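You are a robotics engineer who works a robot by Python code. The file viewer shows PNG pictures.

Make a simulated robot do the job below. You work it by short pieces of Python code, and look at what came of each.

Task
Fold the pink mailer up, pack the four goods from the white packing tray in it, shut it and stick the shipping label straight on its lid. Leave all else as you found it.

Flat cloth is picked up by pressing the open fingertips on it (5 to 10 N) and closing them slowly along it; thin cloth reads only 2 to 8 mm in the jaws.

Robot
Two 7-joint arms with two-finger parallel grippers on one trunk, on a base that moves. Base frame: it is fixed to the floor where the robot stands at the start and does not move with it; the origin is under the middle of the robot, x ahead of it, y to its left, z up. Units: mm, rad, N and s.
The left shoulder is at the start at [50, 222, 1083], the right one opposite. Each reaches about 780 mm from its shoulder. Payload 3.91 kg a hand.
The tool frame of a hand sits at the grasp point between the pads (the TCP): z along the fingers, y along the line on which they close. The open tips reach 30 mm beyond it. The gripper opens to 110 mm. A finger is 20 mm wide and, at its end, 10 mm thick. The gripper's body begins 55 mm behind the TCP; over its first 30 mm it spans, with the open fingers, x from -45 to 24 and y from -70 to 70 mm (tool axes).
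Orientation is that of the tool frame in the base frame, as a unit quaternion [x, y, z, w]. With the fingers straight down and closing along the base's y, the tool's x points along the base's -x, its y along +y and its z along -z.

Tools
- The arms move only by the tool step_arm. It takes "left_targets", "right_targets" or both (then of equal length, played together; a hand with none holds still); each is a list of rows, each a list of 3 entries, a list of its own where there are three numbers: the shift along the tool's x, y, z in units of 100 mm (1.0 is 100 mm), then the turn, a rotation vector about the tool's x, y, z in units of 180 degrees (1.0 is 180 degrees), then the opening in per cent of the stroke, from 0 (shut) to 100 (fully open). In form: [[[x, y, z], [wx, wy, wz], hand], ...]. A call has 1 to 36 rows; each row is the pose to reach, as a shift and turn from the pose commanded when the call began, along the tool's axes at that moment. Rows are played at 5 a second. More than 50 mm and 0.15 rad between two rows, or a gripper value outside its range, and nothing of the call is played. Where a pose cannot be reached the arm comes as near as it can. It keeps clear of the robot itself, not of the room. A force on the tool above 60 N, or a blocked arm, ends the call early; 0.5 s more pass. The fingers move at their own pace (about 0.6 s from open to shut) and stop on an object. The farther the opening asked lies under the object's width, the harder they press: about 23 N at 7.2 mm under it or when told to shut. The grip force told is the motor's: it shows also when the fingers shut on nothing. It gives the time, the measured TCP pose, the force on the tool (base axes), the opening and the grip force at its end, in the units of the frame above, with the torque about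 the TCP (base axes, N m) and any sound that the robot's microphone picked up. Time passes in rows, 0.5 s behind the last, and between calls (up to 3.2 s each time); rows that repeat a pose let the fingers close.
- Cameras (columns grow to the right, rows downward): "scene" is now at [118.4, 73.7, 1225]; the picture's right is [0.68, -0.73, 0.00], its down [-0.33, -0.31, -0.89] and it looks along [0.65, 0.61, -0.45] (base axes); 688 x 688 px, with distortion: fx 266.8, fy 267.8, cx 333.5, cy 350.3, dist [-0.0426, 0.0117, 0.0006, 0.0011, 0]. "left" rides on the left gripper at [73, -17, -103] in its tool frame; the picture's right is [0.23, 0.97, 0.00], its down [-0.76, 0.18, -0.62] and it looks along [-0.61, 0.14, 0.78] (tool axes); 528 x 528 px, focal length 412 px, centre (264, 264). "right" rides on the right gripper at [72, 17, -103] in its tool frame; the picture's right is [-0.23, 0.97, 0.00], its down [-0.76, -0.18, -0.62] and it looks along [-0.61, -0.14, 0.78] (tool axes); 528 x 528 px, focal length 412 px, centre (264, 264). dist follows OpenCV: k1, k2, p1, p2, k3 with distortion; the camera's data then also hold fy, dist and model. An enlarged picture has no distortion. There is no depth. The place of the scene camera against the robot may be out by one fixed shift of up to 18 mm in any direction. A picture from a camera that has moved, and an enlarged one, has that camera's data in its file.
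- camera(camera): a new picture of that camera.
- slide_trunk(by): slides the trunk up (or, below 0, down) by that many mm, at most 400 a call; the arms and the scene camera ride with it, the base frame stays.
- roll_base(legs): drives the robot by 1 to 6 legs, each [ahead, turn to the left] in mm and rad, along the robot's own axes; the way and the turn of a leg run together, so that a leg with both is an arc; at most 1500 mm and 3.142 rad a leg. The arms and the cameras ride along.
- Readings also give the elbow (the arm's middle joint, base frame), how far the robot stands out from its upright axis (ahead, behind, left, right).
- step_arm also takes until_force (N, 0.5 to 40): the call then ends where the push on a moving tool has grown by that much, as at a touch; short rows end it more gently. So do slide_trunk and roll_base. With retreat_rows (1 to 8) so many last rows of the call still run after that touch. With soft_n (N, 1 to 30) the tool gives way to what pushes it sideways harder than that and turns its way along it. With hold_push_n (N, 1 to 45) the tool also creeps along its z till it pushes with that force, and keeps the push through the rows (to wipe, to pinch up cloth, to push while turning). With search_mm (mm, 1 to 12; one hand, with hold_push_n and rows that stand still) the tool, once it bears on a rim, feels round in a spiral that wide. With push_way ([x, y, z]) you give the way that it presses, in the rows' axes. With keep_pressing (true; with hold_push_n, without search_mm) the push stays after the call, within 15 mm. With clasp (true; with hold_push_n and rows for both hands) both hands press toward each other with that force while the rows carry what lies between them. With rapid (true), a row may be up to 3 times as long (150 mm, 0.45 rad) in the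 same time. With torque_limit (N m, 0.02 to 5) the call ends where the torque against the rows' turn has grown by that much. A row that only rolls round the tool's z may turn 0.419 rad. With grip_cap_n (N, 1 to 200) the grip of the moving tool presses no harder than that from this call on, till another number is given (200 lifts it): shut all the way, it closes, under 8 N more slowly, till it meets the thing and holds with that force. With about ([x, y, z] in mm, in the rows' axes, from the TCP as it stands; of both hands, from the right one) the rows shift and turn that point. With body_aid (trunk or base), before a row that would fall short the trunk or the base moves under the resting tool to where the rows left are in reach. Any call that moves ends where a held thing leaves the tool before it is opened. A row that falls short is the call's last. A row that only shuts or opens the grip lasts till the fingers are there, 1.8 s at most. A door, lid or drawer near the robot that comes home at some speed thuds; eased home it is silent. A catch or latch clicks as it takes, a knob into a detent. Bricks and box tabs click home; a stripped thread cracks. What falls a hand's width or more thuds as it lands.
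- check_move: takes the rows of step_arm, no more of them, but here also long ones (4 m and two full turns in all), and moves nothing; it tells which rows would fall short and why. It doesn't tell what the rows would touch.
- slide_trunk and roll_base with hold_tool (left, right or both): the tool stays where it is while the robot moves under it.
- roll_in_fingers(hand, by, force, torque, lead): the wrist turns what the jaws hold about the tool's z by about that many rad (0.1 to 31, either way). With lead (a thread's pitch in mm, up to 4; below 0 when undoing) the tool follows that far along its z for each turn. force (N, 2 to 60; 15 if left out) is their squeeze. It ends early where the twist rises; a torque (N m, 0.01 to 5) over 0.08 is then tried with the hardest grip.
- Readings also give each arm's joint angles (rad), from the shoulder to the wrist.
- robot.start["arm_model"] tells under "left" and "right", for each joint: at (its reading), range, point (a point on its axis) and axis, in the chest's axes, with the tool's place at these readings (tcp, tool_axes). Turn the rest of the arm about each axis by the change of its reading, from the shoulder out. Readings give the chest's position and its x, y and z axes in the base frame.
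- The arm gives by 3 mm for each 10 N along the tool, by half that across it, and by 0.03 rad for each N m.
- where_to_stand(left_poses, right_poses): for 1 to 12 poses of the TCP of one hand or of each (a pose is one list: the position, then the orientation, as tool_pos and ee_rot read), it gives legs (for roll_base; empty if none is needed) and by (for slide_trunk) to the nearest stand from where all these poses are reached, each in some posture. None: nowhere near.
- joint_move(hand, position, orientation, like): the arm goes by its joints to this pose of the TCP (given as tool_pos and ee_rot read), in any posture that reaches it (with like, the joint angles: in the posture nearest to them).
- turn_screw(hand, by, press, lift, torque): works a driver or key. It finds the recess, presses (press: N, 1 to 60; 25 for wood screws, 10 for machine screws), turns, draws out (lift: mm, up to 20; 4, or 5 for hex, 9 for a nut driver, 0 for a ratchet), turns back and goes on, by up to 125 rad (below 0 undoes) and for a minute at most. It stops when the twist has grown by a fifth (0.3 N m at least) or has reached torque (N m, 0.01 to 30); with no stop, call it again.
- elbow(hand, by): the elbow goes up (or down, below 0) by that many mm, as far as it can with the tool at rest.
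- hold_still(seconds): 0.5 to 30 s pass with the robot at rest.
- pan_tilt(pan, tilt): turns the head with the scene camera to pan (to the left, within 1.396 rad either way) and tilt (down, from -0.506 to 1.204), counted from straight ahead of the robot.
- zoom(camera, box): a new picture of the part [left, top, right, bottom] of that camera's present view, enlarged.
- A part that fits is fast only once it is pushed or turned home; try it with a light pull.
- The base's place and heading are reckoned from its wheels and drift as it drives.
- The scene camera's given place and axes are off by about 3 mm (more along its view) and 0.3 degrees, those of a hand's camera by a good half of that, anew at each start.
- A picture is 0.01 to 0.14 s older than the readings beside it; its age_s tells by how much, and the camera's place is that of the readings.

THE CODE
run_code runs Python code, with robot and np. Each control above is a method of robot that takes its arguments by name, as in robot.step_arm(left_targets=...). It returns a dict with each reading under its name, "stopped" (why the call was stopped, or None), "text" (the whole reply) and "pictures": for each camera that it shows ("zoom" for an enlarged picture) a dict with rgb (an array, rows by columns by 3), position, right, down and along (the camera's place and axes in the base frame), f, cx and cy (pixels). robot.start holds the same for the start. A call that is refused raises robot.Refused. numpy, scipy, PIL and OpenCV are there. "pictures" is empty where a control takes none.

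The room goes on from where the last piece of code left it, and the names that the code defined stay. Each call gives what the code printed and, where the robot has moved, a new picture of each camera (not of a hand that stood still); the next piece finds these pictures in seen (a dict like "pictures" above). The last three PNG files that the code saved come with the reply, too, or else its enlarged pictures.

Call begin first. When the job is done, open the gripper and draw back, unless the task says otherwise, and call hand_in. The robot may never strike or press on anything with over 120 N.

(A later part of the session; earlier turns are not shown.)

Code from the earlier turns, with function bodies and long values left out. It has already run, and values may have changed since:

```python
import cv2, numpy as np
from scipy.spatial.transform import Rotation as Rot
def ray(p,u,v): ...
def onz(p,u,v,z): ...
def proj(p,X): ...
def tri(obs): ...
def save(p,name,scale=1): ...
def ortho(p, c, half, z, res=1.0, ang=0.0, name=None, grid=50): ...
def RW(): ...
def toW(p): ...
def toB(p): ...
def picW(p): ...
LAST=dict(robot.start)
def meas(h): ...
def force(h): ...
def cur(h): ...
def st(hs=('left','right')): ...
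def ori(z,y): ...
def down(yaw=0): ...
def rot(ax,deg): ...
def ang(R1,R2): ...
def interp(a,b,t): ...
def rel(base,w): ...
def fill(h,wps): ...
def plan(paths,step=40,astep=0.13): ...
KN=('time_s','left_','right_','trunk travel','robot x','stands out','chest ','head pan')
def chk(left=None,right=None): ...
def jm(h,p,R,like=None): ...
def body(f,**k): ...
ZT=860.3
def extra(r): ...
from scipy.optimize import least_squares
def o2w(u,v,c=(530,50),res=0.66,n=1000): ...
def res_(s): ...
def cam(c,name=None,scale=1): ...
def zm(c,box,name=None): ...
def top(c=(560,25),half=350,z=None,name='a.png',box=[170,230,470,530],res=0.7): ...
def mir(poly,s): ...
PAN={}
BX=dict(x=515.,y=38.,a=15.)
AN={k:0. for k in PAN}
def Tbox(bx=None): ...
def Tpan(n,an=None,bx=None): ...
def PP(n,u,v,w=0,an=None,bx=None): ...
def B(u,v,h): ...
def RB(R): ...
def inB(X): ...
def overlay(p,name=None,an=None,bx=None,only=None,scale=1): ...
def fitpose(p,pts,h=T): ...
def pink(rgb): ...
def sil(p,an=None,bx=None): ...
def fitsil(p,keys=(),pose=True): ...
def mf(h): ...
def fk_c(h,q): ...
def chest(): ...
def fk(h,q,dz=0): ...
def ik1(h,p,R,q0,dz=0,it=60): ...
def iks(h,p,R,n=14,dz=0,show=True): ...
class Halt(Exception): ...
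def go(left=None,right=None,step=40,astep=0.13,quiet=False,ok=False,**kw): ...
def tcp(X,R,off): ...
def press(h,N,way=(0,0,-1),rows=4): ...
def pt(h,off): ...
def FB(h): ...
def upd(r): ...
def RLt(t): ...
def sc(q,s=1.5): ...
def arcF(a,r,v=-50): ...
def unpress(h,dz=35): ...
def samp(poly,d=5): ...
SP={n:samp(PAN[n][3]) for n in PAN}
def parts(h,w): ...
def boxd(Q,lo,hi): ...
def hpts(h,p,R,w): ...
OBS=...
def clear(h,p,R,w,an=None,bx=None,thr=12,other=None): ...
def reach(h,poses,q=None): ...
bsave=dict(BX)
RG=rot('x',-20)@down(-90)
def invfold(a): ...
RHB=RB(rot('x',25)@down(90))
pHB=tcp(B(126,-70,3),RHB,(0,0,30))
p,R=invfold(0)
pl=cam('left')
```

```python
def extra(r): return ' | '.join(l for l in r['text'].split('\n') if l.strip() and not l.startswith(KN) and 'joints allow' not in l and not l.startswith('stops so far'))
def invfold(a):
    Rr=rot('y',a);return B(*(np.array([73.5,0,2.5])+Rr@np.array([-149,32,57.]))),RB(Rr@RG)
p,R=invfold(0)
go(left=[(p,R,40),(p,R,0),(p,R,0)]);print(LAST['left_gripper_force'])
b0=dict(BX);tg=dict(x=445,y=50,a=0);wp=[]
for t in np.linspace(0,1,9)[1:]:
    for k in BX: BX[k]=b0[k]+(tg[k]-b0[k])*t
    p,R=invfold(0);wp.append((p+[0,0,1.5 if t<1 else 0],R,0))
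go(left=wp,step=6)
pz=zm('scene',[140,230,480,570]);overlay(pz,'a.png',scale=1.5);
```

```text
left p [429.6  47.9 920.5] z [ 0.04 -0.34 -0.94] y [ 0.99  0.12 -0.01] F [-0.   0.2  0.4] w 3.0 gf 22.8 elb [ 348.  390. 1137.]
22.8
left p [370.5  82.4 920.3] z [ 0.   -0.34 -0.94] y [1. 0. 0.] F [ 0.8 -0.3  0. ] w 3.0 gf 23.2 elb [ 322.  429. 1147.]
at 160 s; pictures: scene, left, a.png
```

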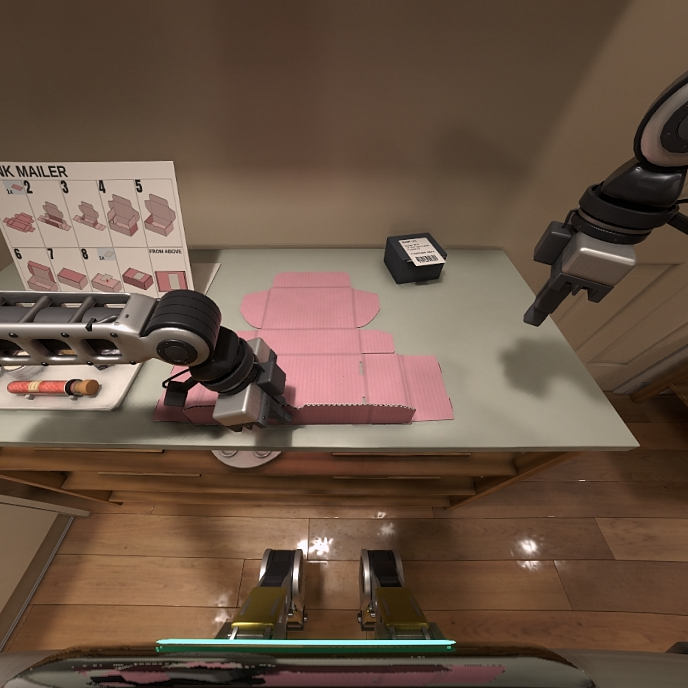

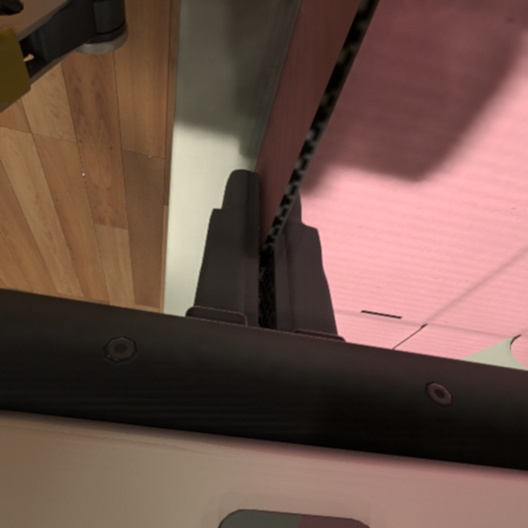

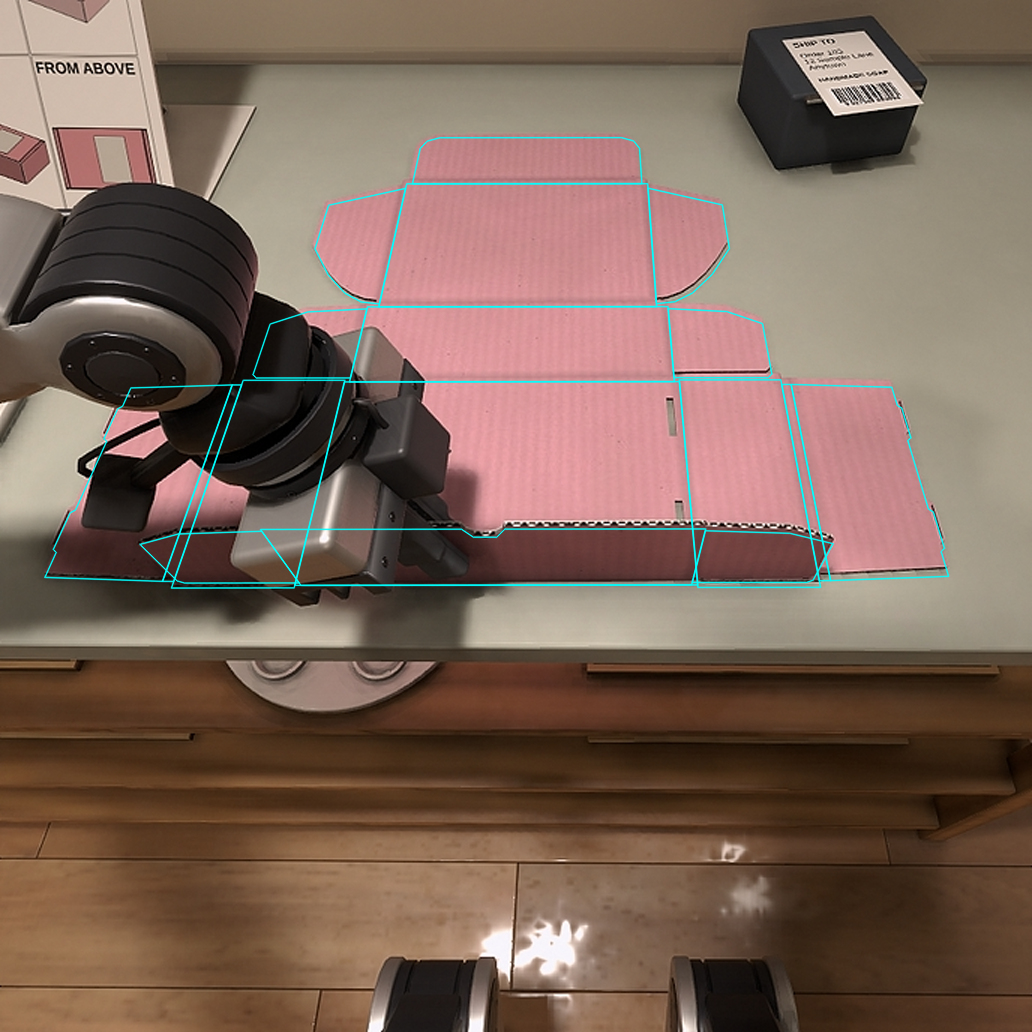

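```python
T=3.0
RHB=RB(rot('x',25)@down(90))
go(right=[(tcp(B(118,-65,100),RHB,(0,0,30)),RHB,0),(tcp(B(118,-65,12),RHB,(0,0,30)),RHB,0)])
press('right',25)
for a in (10,20,35,50):
    go(left=[(*invfold(a),0)]*2,step=6,astep=0.05,quiet=True);print(a,FB('left'),LAST['left_wrist_torque'],FB('right'))
```

```text
right p [561.1 -26.5 901.2] z [-0.    0.42 -0.91] y [-1. -0.  0.] F [-0.1 -0.3  0.1] w 0.2 gf 18.4 elb [ 372. -317. 1100.]
right p [560.7 -26.1 893.1] z [ 0.    0.43 -0.9 ] y [-1. -0. -0.] F [-6.  -4.4 23.9] w 0.2 gf 17.8 elb [ 371. -322. 1095.]
10 [ 3.6  1.4 -2.8] [0.04, -0.21, 0.18] [-6.1 -3.5 25.2]
20 [ 3.3  0.2 -2.9] [0.15, -0.23, 0.07] [-6.2 -4.9 25.9]
35 [ 2.   1.4 -3.7] [0.14, -0.22, 0.22] [-6.9 -5.4 25.1]
50 [ 2.9  0.6 -6.1] [0.2, -0.32, 0.09] [-7.2 -4.8 26.4]
at 170 s; pictures: scene, right, left
```

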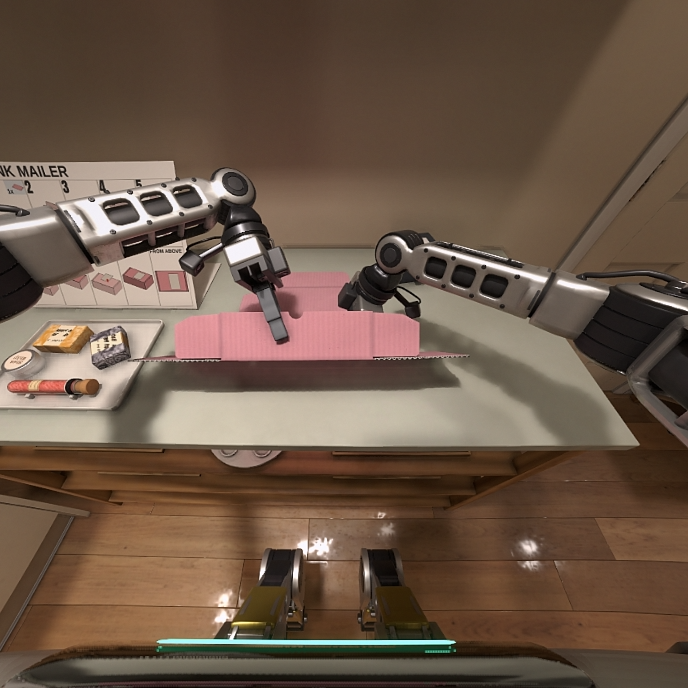

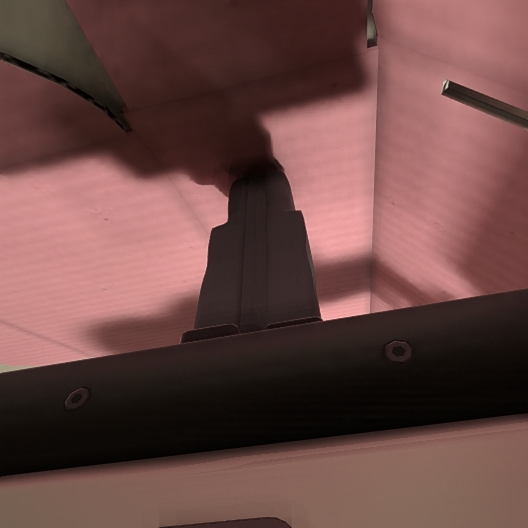

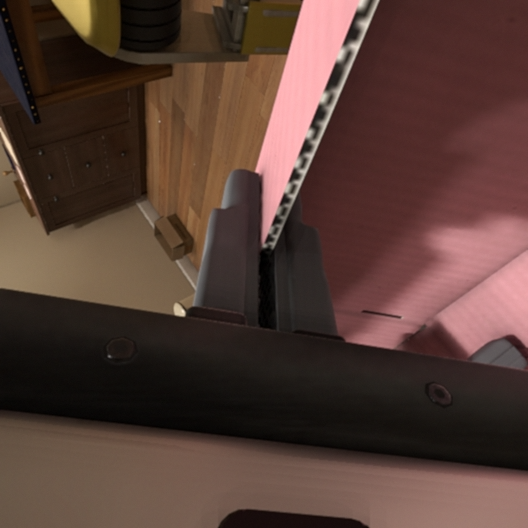

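```python
go(left=[(*invfold(a),0) for a in (42,34)],step=6,astep=0.05);
unpress('right',35)
go(right=[(tcp(B(118,-130,110),RHB,(0,0,30)),RHB,0),([500,-280,1050],RHB,0)])
go(left=[(*invfold(a),0) for a in (25,16,8,0)],step=8,astep=0.06);
pz=zm('scene',[140,200,480,540]);AN['B']=32;overlay(pz,'a.png',scale=1.5);
```

```text
left p [428.1  81.  994.2] z [-0.52 -0.34 -0.78] y [ 0.83  0.   -0.55] F [ 3.1  2.  -3. ] w 3.0 gf 22.9 elb [ 361.  380. 1160.]
right p [ 503.5 -279.8 1050.6] z [ 0.    0.42 -0.91] y [-1.  0. -0.] F [ 0.5  0.1 -0.5] w 0.2 gf 17.7 elb [ 242. -482. 1171.]
left p [371.2  81.8 921.8] z [-0.   -0.34 -0.94] y [ 1. -0. -0.] F [-0.  -1.7  0.2] w 3.0 gf 23.0 elb [ 322.  428. 1149.]
at 178 s; pictures: scene, right, left, a.png
```

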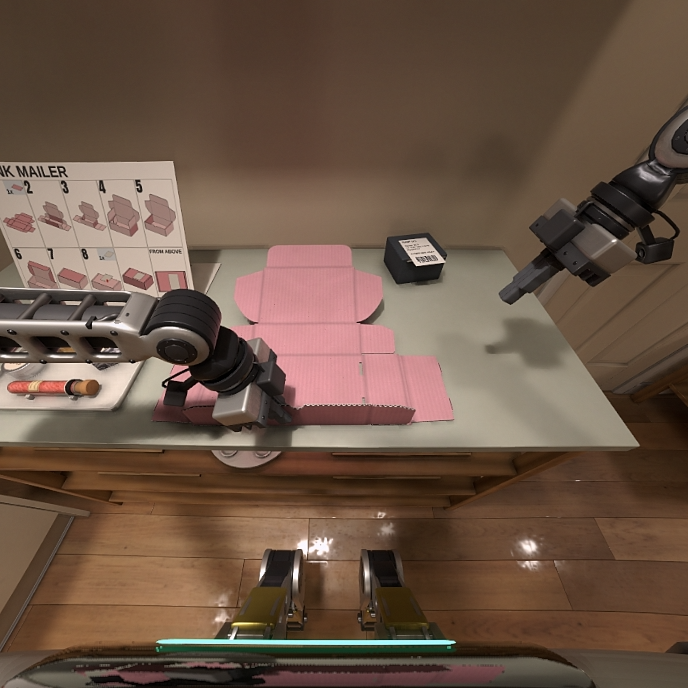

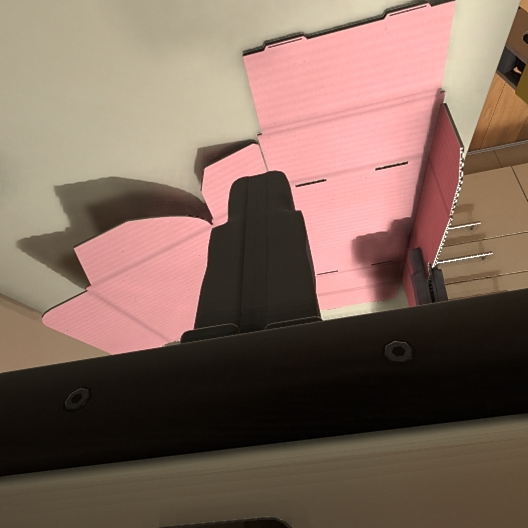

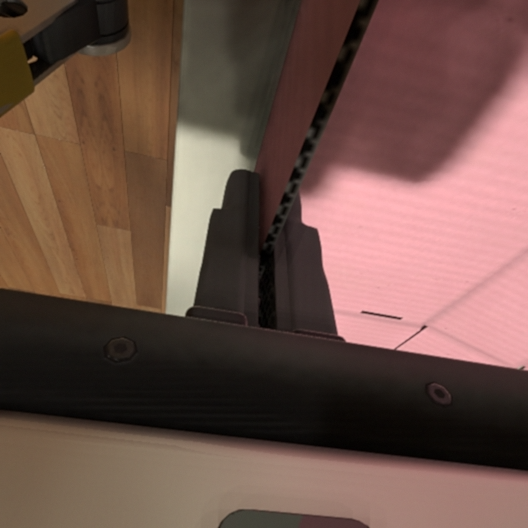

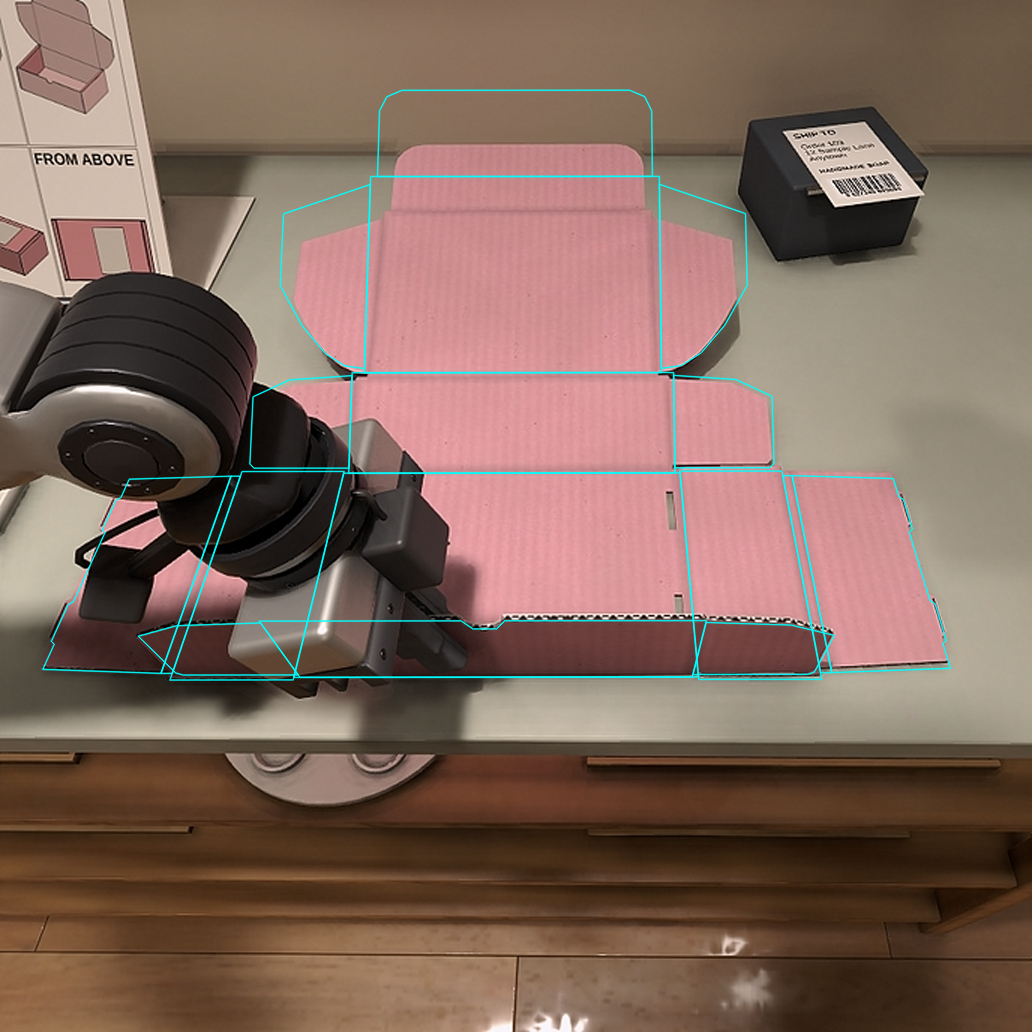

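```python
def fitpts(obs,keys=(),pose=False):
    def un(s):
        an=dict(AN);bx=dict(BX)
        if pose: bx.update(x=s[0],y=s[1],a=s[2])
        for k,v in zip(keys,s[3 if pose else 0:]): an[k]=v
        return an,bx
    def rs(s):
        an,bx=un(s);o=[]
        for p,n,uv,px in obs:
            X=PP(n,*uv,0,an,bx) if len(uv)==2 else PP(n,*uv,an,bx)
            o+=list((proj(p,X)[0]-px)*np.linalg.norm(X-p['position'])/p['f'])
        return o
    f=least_squares(rs,([BX['x'],BX['y'],BX['a']] if pose else [])+[AN[k] for k in keys]);an,bx=un(f.x);AN.update(an);BX.update(bx)
    print({k:round(float(v),1) for k,v in BX.items()},{k:round(float(AN[k]),1) for k in keys},'res mm',f.fun.round(1))
pr=cam('right')
fitpts([(pz,'lid',(288,104),sc((385,211))),(pz,'lid',(288,-104),sc((651,211))),(pz,'lid',(144,-104),sc((659,375))),(pz,'tuck',(354,0),sc((520,144))),
 (pr,'dR',(260,-165.5),(73,247)),(pr,'lid',(288,-104),(88,287)),(pr,'eBR',(127,-181),(203,167)),(pr,'lid',(144,-104),(209,221)),(pr,'IR',(68.5,-262),(244,54)),
 (pz,'IR',(-68.5,-262),sc((948,662))),(pz,'IR',(68.5,-262),sc((893,474))),(pz,'base',(39,-109.3),sc((671,510)))],keys=('B','lid','tuck'),pose=True)
overlay(pz,'a.png',scale=1.5);overlay(pr,'b.png',scale=1.5);
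p,R=invfold(0);p=cur('left')[0]
go(left=[(p,None,40),(p,None,40),(p-R[:,2]*80,None,40)])
```

```text
{'x': 446.8, 'y': 50.6, 'a': 0.2} {'B': 16.1, 'lid': 3.6, 'tuck': -1.0} res mm [ 1.   0.9  0.4  0.4 -1.3  3.2  1.  -0.1 -0.2  0.4 -2.5  1.7 -1.2 -0.2  3.5  1.  -3.3  0.8  0.   1.1 -1.6  0.7  0.6  0.8]
left p [369.7 109.9 997.3] z [-0.   -0.34 -0.94] y [ 1. -0. -0.] F [-0.6  0.4  0.2] w 40.0 gf 0.0 elb [ 302.  451. 1182.]
at 180 s; pictures: scene, left, a.png, b.png
```

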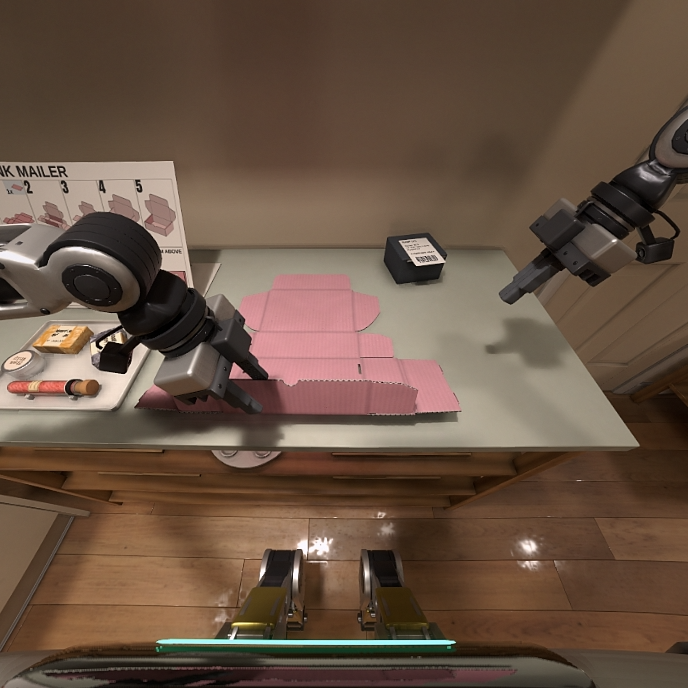

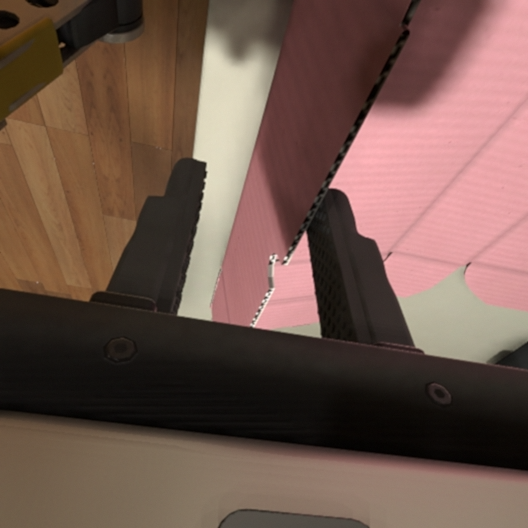

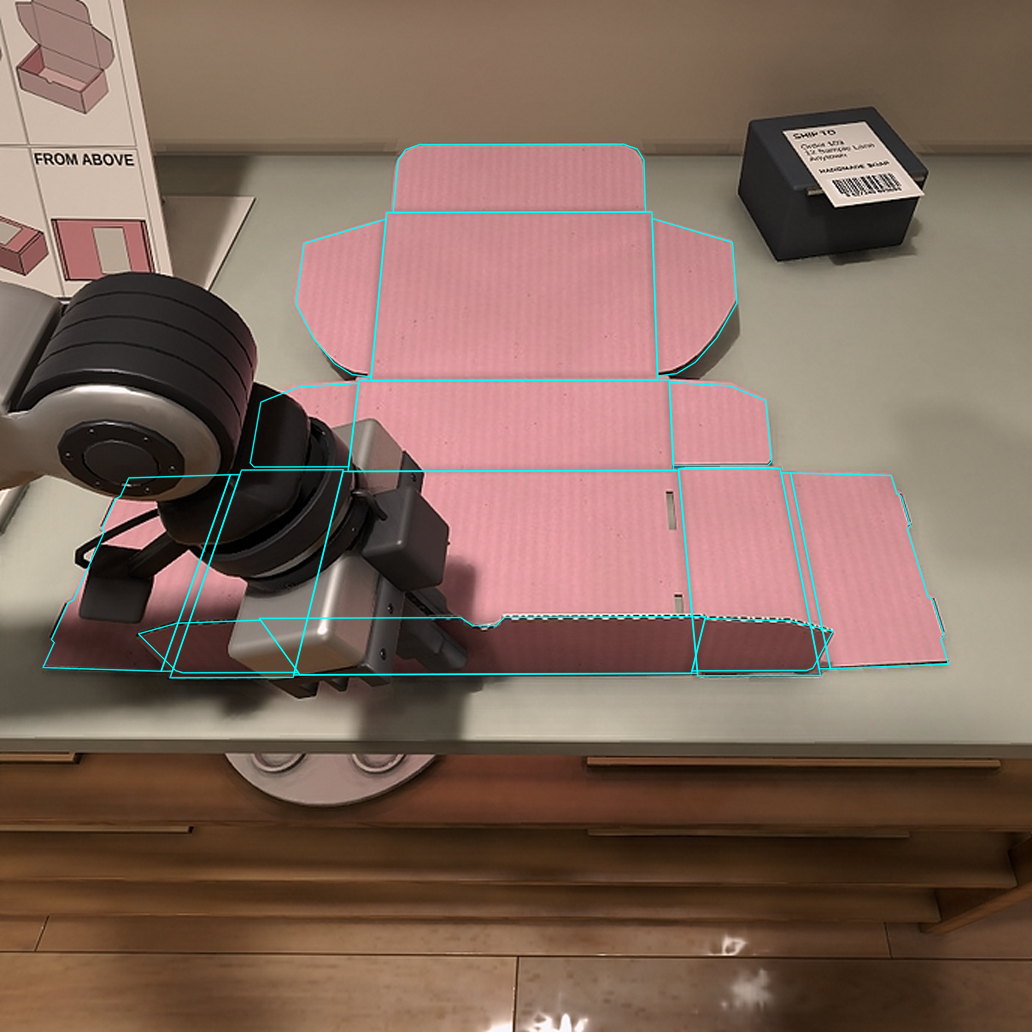

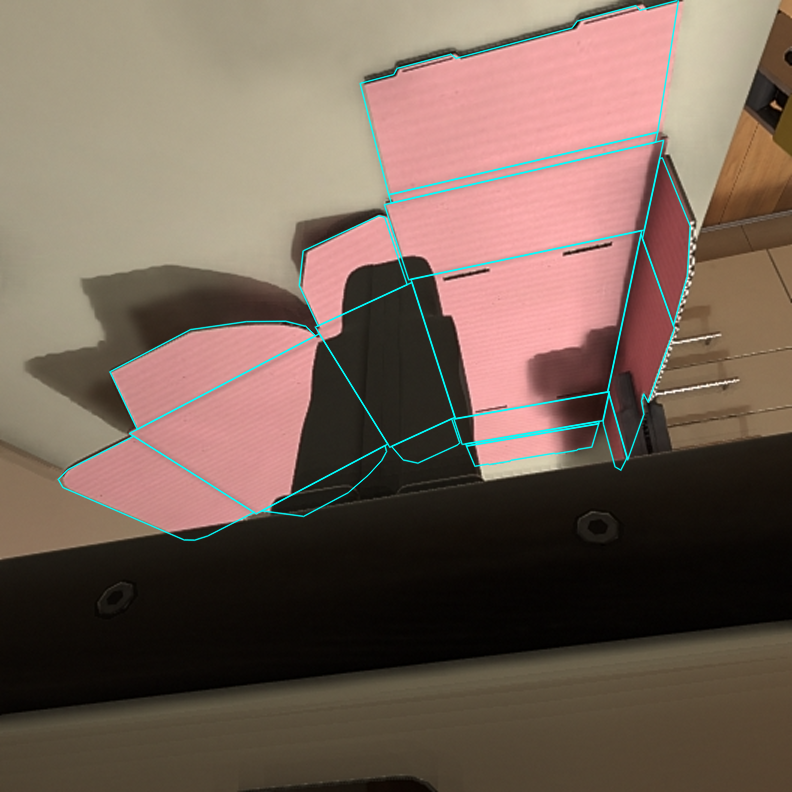

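```python
def Tbox(bx=None):
    bx=bx or BX;M=np.eye(4);M[:3,:3]=rot('z',bx['a']);M[:3,3]=[bx['x'],bx['y'],ZT+T];return M
def slerp(R1,R2,t): return R1@Rot.from_rotvec(Rot.from_matrix(R1.T@R2).as_rotvec()*t).as_matrix()
def pdist(h,p,R,w,pns,pts,an):
    PT=parts(h,w);d=1e9
    for n in pns:
        S=SP[n].copy();S[:,2]=-T
        Q=((S@Tpan(n,an).T)[:,:3]-p)@R
        for k in pts: d=min(d,boxd(Q,*PT[k]).min())
    return d
AN.update(B=17,lid=3,tuck=0,F=90)
# right hand, lower finger under lid; camera (tool +x) outward (+u)
def spat(tilt,yaw):
    z=rot('z',-yaw)@np.array([0,np.cos(np.radians(tilt)),-np.sin(np.radians(tilt))]);x=rot('z',-yaw)@np.array([1,0,0.])
    return np.stack([x,np.cross(z,x),z],1)
Ra=spat(22,12);print(Ra)
Rb=ori([0.0,0.87,-0.5],[1,0,0]);print(Rb,np.degrees(ang(Ra,Rb)))
def backpose(th,r=130,v=-106):
    an=dict(AN,B=th,lid=0);t=np.clip((th-25)/(105-25),0,1);R=RB(slerp(Ra,Rb,t))
    n=-Tpan('lid',an)[:3,2];X=PP('lid',73.5+r,v,-T,an)
    for s in np.arange(45,-5,-0.5):
        p=tcp(X+n*s,R,(0,55,30))
        if pdist('right',p,R,110,('lid','dR'),('tip+','fin+'),an)<0.3: break
    return p,R,an,s
RH1=RB(rot('x',-20)@down(0));pH1=tcp(B(0,80,6),RH1,(0,0,30))
RH2=RB(rot('x',-10)@down(-90));pH2=tcp(B(0,228,5),RH2,(0,0,30))
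BP={}
for th in (20,30,45,60,75,90,105,120,134):
    p,R,an,s=backpose(th);BP[th]=(p,R)
    print(th,s,[c for c in clear('right',p,R,110,an,other=(pH1,RH1,0) if th<=90 else (pH2,RH2,0))])
print(clear('left',pH1,RH1,0,dict(AN,B=95,lid=0)));print(clear('left',pH2,RH2,0,dict(AN,B=134,lid=0)))
reach('right',list(BP.values()));reach('left',[(pH1,RH1),(pH2,RH2)])
```

```text
[[ 0.978 -0.078  0.193]
 [-0.208 -0.366  0.907]
 [ 0.    -0.927 -0.375]]
[[-0.     1.     0.   ]
 [ 0.498  0.     0.867]
 [ 0.867  0.    -0.498]] 95.98422009056182
20 27.5 [(1.1, 'fin+', 'dR'), (5.6, 'cam', 'disp'), (9.5, 'tip+', 'table'), (10.0, 'cam', 'label')]
30 29.0 [(1.1, 'fin+', 'dR')]
45 27.0 [(1.4, 'fin+', 'dR'), (11.0, 'body', 'dR')]
60 21.0 [(1.4, 'fin+', 'dR'), (7.7, 'body', 'dR'), (12.0, 'tip+', 'dR')]
75 13.0 [(1.4, 'fin+', 'dR'), (5.0, 'body', 'dR'), (7.7, 'tip+', 'dR')]
90 4.5 [(1.9, 'fin+', 'dR'), (3.0, 'tip+', 'dR'), (4.8, 'body', 'dR'), (6.0, 'tip+', 'lid')]
105 2.0 [(1.8, 'tip+', 'dR'), (4.1, 'tip+', 'lid'), (4.7, 'fin+', 'dR'), (5.6, 'body', 'dR')]
120 4.0 [(1.6, 'tip+', 'dR'), (5.3, 'tip+', 'lid'), (7.5, 'fin+', 'dR'), (9.5, 'body', 'dR')]
134 5.0 [(0.8, 'tip+', 'dR'), (5.4, 'tip+', 'lid'), (9.1, 'fin+', 'dR')]
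[(-1.6, 'tip+', 'base'), (1.9, 'tip-', 'base'), (2.6, 'tip+', 'table'), (6.0, 'tip-', 'table'), (9.8, 'body2', 'lid'), (10.9, 'body2', 'dL')]
[(-1.0, 'tip+', 'IL'), (-1.0, 'tip-', 'IL'), (3.3, 'tip+', 'table'), (3.3, 'tip-', 'table')]
    right [652. -62. 941.] err 0.0 mg 0.08 [ 0.82  0.26 -0.5   0.93  1.66 -1.2  -2.92] [ 332. -287. 1014.]
    right [643. -61. 963.] err 0.0 mg 0.06 [ 0.8   0.27 -0.45  1.04  1.61 -1.25 -2.94] [ 327. -290. 1010.]
    right [612. -61. 992.] err 9.9 mg 0.00 [ 0.75  0.32 -0.43  1.25  1.6  -1.3  -3.  ] [ 315. -305. 1002.]
    right [ 571.  -63. 1015.] err 26.5 mg 0.00 [ 0.67  0.37 -0.39  1.47  1.59 -1.37 -3.  ] [ 297. -320.  992.]
    right [ 524.  -67. 1025.] err 45.4 mg 0.00 [ 0.58  0.42 -0.35  1.69  1.58 -1.42 -3.  ] [ 274. -335.  980.]
    right [ 475.  -74. 1022.] err 68.4 mg 0.00 [ 0.47  0.49 -0.32  1.88  1.58 -1.44 -3.  ] [ 245. -353.  971.]
    right [ 437.  -81. 1005.] err 97.0 mg 0.00 [ 0.36  0.57 -0.32  2.02  1.58 -1.41 -3.  ] [ 215. -374.  968.]
    right [407. -82. 994.] err 96.7 mg 0.00 [ 0.26  0.63 -0.31  2.13  1.58 -1.35 -3.  ] [ 188. -389.  968.]
    right [381. -82. 977.] err 99.7 mg 0.00 [ 0.16  0.7  -0.34  2.19  1.58 -1.26 -3.  ] [ 162. -406.  974.]
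    left [447. 141. 894.] err 0.0 mg 0.56 [ 1.12  0.9  -1.46  1.95  1.4  -1.15  1.01] [ 291.  446. 1113.]
    left [446. 284. 895.] err 0.0 mg 0.59 [ 1.09  1.18 -1.39  1.92  1.44 -1.26 -0.86] [ 226.  494. 1142.]
at 180 s; pictures: none, as the robot has not moved
```

```python
Ra=spat(22,8)@rot('z',180);Rb=ori([0.0,0.82,-0.57],[-1,0,0.25]);print(np.degrees(ang(Ra,Rb)))
def backpose(th,r=130,v=-108):
    an=dict(AN,B=th,lid=0);t=np.clip((th-25)/(115-25),0,1);R=RB(slerp(Ra,Rb,t))
    n=-Tpan('lid',an)[:3,2];X=PP('lid',73.5+r,v,-T,an)
    for s in np.arange(45,-5,-0.5):
        p=tcp(X+n*s,R,(0,-55,30))
        if pdist('right',p,R,110,('lid','dR'),('tip-','fin-'),an)<0.3: break
    return p,R,an,s
RH1=RB(rot('x',-20)@down(0));pH1=tcp(B(-5,80,6),RH1,(0,0,30))
BP={}
for th in (20,30,45,60,75,90,105,120,134):
    p,R,an,s=backpose(th);BP[th]=(p,R)
    print(th,s,[c for c in clear('right',p,R,110,an,other=(pH1,RH1,0) if th<=90 else (pH2,RH2,0))])
reach('right',list(BP.values()));
```

```text
83.29155837365795
20 26.0 [(1.5, 'fin-', 'dR'), (10.9, 'tip-', 'table')]
30 27.5 [(1.4, 'fin-', 'dR')]
45 26.0 [(1.4, 'fin-', 'dR'), (8.3, 'body', 'dR')]
60 21.5 [(1.6, 'fin-', 'dR'), (5.7, 'body', 'dR'), (11.8, 'tip-', 'dR')]
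75 14.5 [(1.6, 'fin-', 'dR'), (5.2, 'body', 'dR'), (7.5, 'tip-', 'dR')]
90 6.5 [(2.0, 'fin-', 'dR'), (2.5, 'tip-', 'dR'), (5.5, 'body', 'dR'), (7.6, 'tip-', 'lid')]
105 4.0 [(0.9, 'tip-', 'dR'), (3.9, 'fin-', 'dR'), (6.4, 'tip-', 'lid'), (6.8, 'body', 'dR')]
120 3.5 [(0.5, 'tip-', 'dR'), (6.1, 'tip-', 'lid'), (6.4, 'fin-', 'dR'), (10.4, 'body', 'dR')]
134 4.5 [(1.0, 'tip-', 'dR'), (6.5, 'tip-', 'lid'), (8.6, 'fin-', 'dR')]
    right [652. -64. 943.] err 0.0 mg 0.71 [ 0.92  0.31 -0.69  0.83  1.87 -1.21  0.12] [ 346. -296. 1037.]
    right [644. -63. 964.] err 0.0 mg 0.71 [ 0.88  0.3  -0.58  0.94  1.75 -1.26  0.15] [ 340. -297. 1029.]
    right [617. -62. 995.] err 0.0 mg 0.72 [ 0.85  0.37 -0.58  1.16  1.74 -1.29  0.08] [ 330. -317. 1026.]
    right [ 579.  -62. 1020.] err 0.0 mg 0.72 [ 0.82  0.47 -0.61  1.4   1.75 -1.29  0.  ] [ 316. -344. 1027.]
    right [ 534.  -64. 1034.] err 0.0 mg 0.75 [ 0.78  0.59 -0.63  1.63  1.76 -1.26 -0.09] [ 298. -373. 1029.]
    right [ 485.  -67. 1035.] err 0.0 mg 0.66 [ 0.71  0.7  -0.65  1.86  1.76 -1.22 -0.22] [ 274. -402. 1032.]
    right [ 442.  -72. 1023.] err 0.0 mg 0.49 [ 0.64  0.8  -0.67  2.03  1.73 -1.16 -0.39] [ 249. -425. 1036.]
    right [ 407.  -76. 1005.] err 0.0 mg 0.36 [ 0.55  0.89 -0.68  2.16  1.68 -1.09 -0.52] [ 224. -442. 1040.]
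    right [382. -76. 988.] err 0.0 mg 0.28 [ 0.46  0.94 -0.7   2.23  1.64 -1.02 -0.52] [ 204. -452. 1041.]
at 180 s; pictures: none, as the robot has not moved
```

```python
go(left=[([380,150,1070],None,0),(tcp(B(5,80,150),RH1,(0,0,30)),RH1,0),(tcp(B(5,80,45),RH1,(0,0,30)),RH1,0)])
go(left=[(tcp(B(0,80,10),RH1,(0,0,30)),RH1,0)],step=5)
press('left',20)
p,R=BP[20];p0=p+[0,0,-7]
go(right=[(p0+[-40,-110,90],R,110),(p0+[-10,-75,4],R,110)])
pz=zm('scene',[140,200,480,540]);overlay(pz,'a.png',scale=1.5);pr=cam('right');overlay(pr,'b.png',scale=1.5);
```

```text
left p [453.1 141.1 934.5] z [ 0.   -0.34 -0.94] y [-0.    0.94 -0.34] F [-0.7 -0.5  0.9] w 0.2 gf 17.9 elb [ 307.  444. 1174.]
left p [446.5 140.1 897.7] z [-0.   -0.34 -0.94] y [-0.    0.94 -0.34] F [-0.2 -0.6 -0.5] w 0.2 gf 18.0 elb [ 307.  444. 1155.]
left p [447.3 139.6 892.7] z [ 0.01 -0.34 -0.94] y [-0.    0.94 -0.34] F [-3.8  3.2 19.7] w 0.2 gf 17.9 elb [ 308.  441. 1153.]
right p [ 641.3 -139.8  938.5] z [ 0.12  0.92 -0.37] y [0.05 0.37 0.93] F [ 0.4  0.4 -0.4] w 109.8 gf 0.1 elb [ 343. -360. 1077.]
at 192 s; pictures: scene, right, left, a.png, b.png
```

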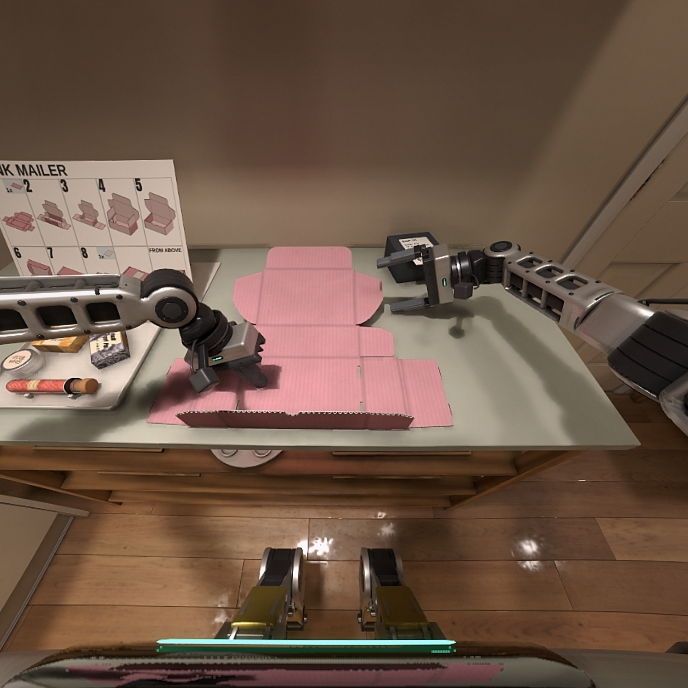

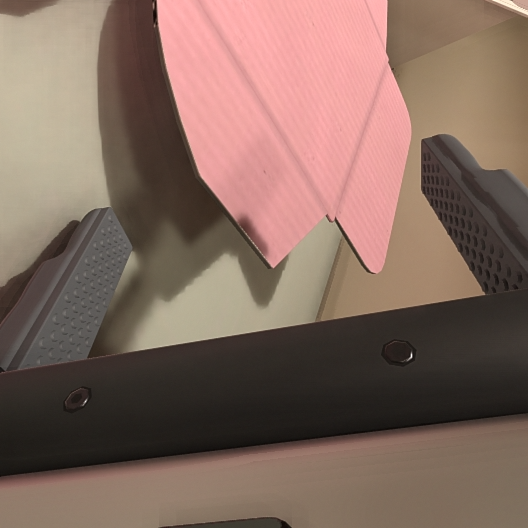

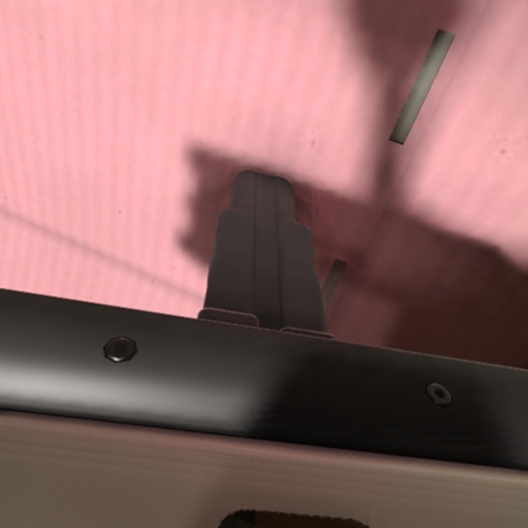

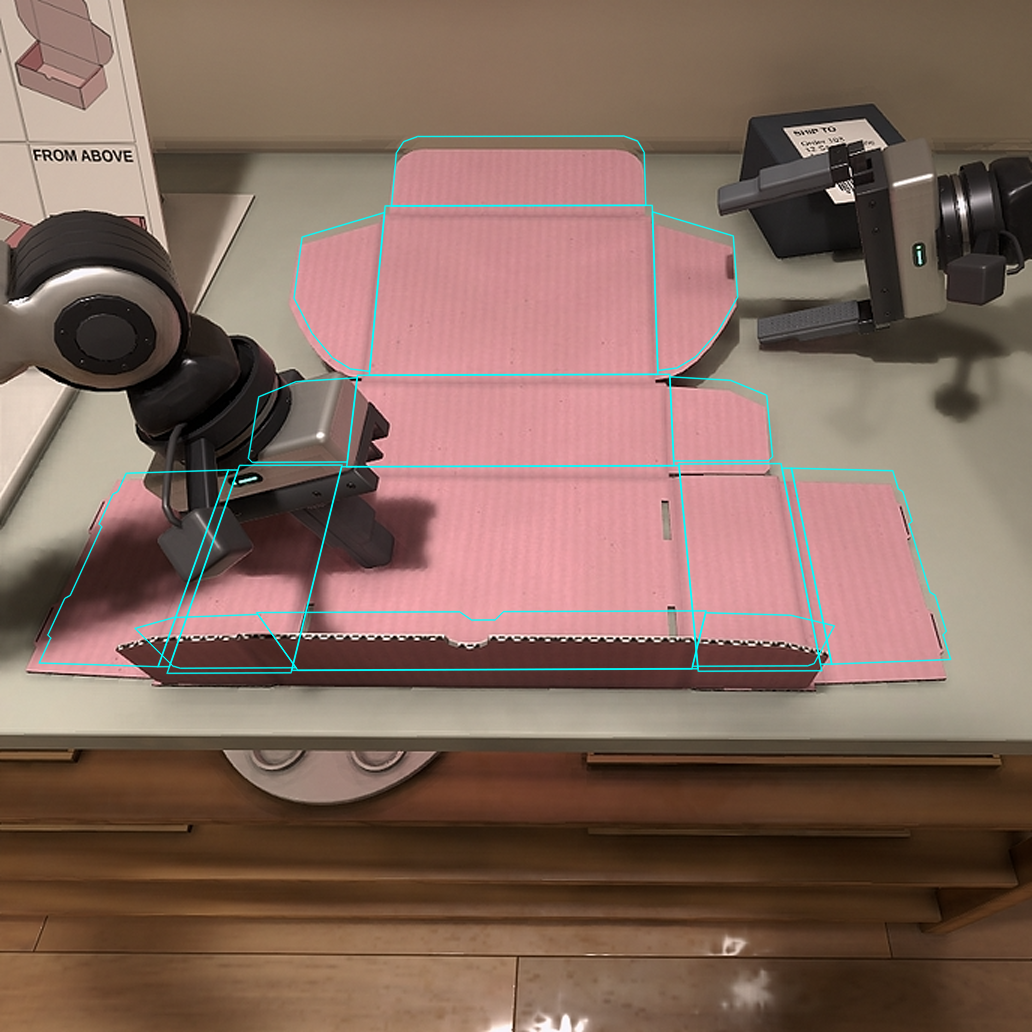

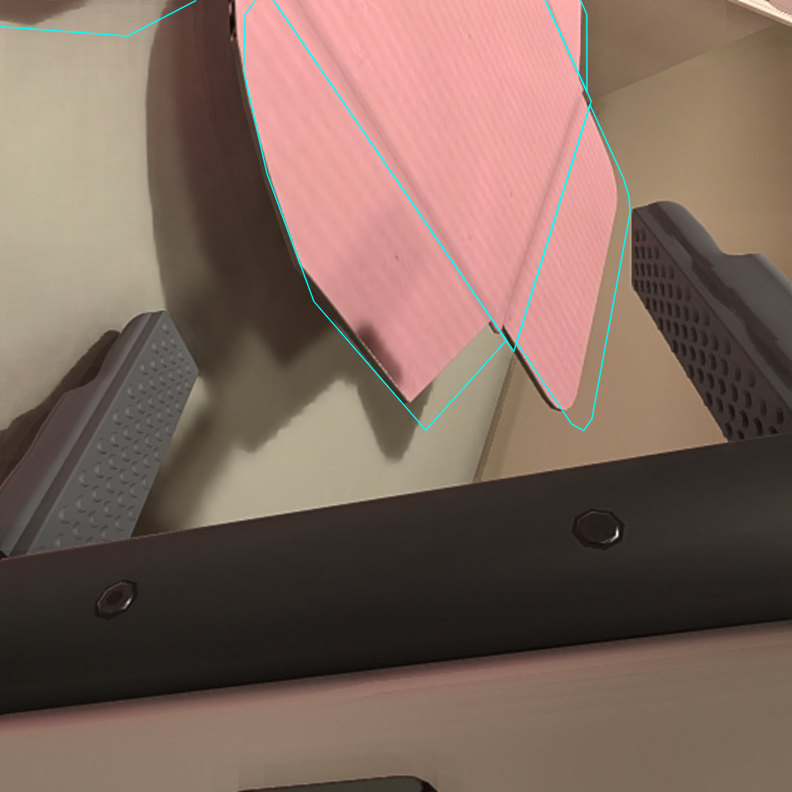

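```python
fitpts([(pz,'lid',(288,104),sc((383,218))),(pz,'lid',(288,-104),sc((650,221))),(pz,'lid',(144,-104),sc((656,383))),
 (pr,'dR',(260,-165.5),sc((410,401))),(pr,'lid',(288,-104),sc((499,329))),(pz,'IL',(-68.5,262),sc((27,671))),
 (pz,'IR',(-68.5,-262),sc((945,679))),(pz,'IR',(68.5,-262),sc((894,484))),(pz,'base',(39,-109.3),sc((666,520)))],keys=('B','lid'),pose=True)
for th in (20,30,45,60,75,90,105,120,134):
    p,R,an,s=backpose(th);BP[th]=(p,R)
p,R=BP[20];p0=p+[0,0,-6]
go(right=[(p0+[-10,-70,0],R,110),(p0,R,110)],step=8)
for th in (30,45,60):
    go(right=[(*BP[th],110)]*2,step=6,astep=0.05,quiet=True);print(th,FB('right'))
```

```text
{'x': 437.5, 'y': 55.0, 'a': -0.6} {'B': 21.8, 'lid': -6.7} res mm [ 0.5 -1.   0.4 -2.3 -0.7 -1.4 -1.   0.4 -1.5  0.9 -1.6  1.2  1.3  0.6 -1.9  0.8  0.8 -0.1]
right p [642.4 -63.2 937.4] z [ 0.14  0.92 -0.37] y [0.06 0.37 0.93] F [ 0.2 -0.2 -0.9] w 109.8 gf 0.1 elb [ 349. -332. 1073.]
30 [ 0.6 -0.8 -0.6]
45 [ 0.3 -0.9 -0.4]
60 [ 2.7 -1.5 -1. ]
at 200 s; pictures: scene, right
```

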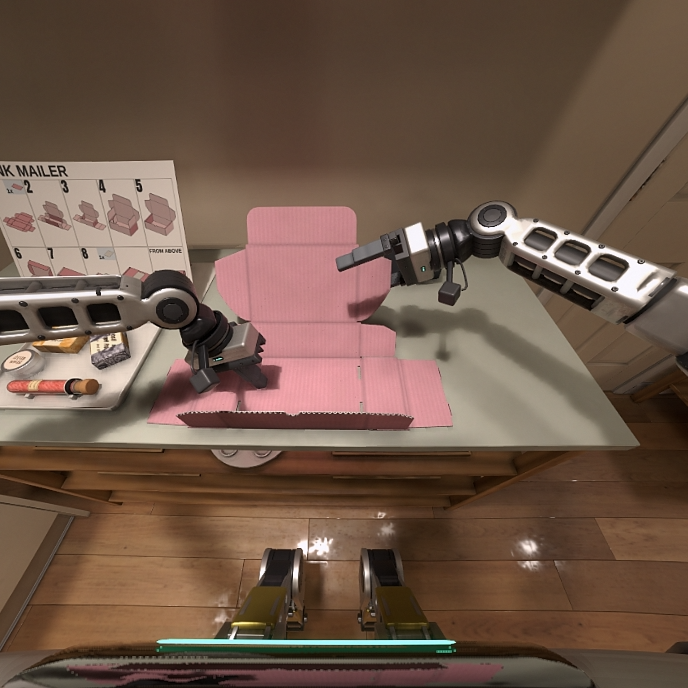

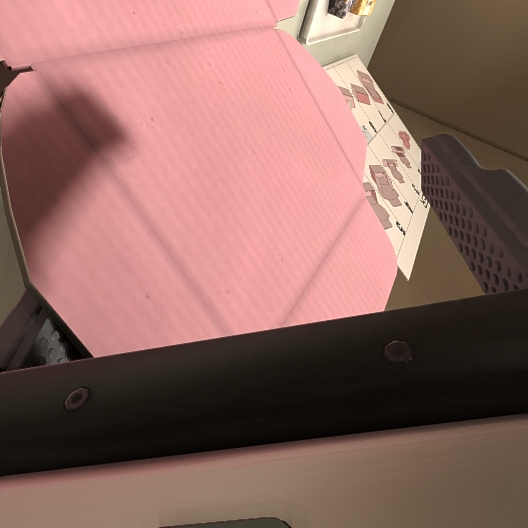

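```python
pz=zm('scene',[140,150,480,490]);pr=cam('right');AN.update(B=45,lid=15,dR=15)
overlay(pz,'a.png',scale=1.5);overlay(pr,'b.png',scale=1.5);
```

```text
at 200 s; pictures: a.png, b.png
```

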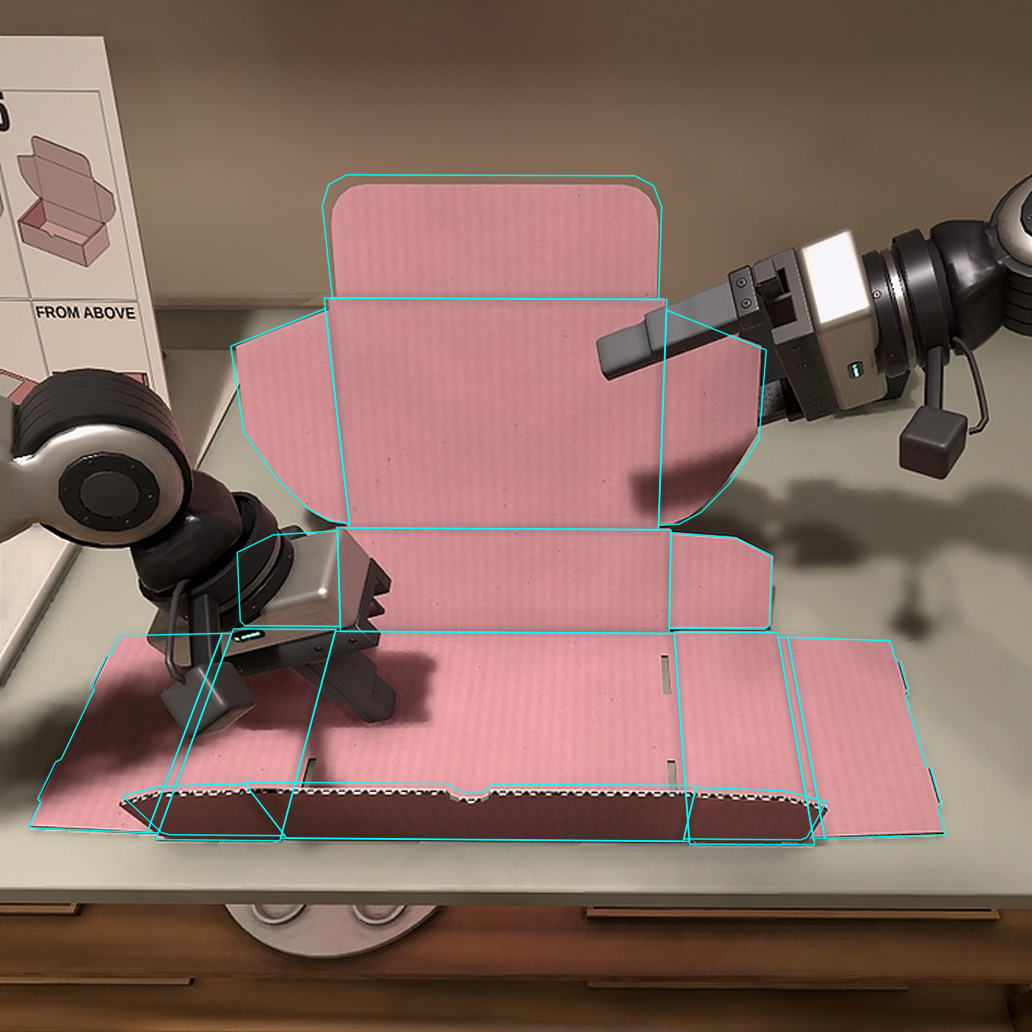

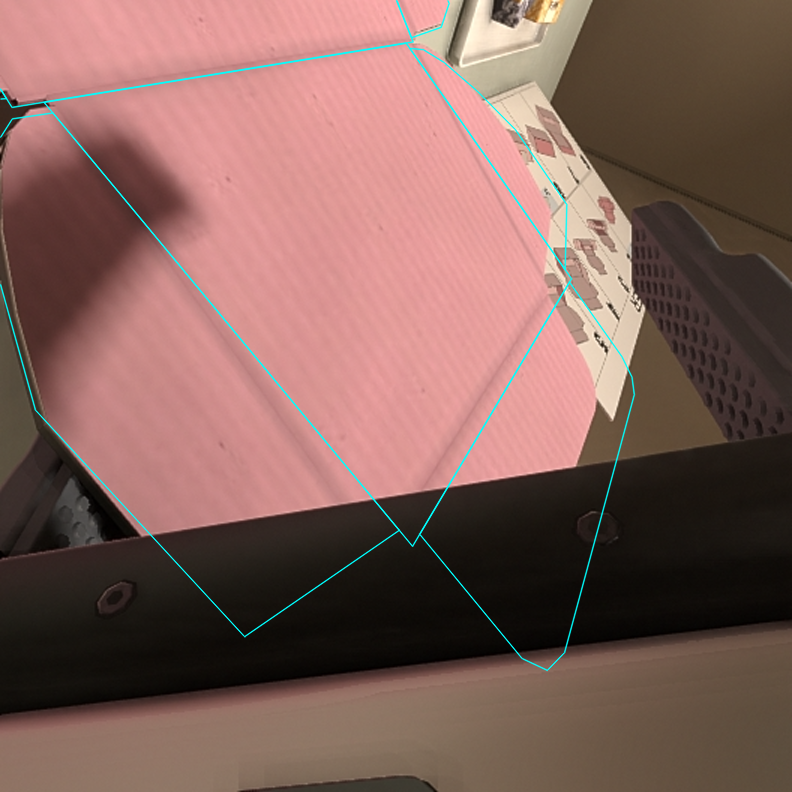

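```python
AN.update(dR=0)
for th in (75,85,95,105,120,130,140):
    p,R,an,s=backpose(th,r=125,v=-104);BP[th]=(p,R)
for th in (75,85,95):
    go(right=[(*BP[th],110)]*2,step=6,astep=0.05,quiet=True);print(th,FB('right'))
pz=zm('scene',[140,150,480,490]);pr=cam('right');AN.update(B=85,lid=15,dR=15)
overlay(pz,'a.png',scale=1.5);overlay(pr,'b.png',scale=1.5);
```

```text
75 [ 2.8 -1.6 -0.2]
85 [ 1.7 -0.7 -2.5]
95 [2.2 1.4 0.1]
at 206 s; pictures: scene, right, a.png, b.png
```

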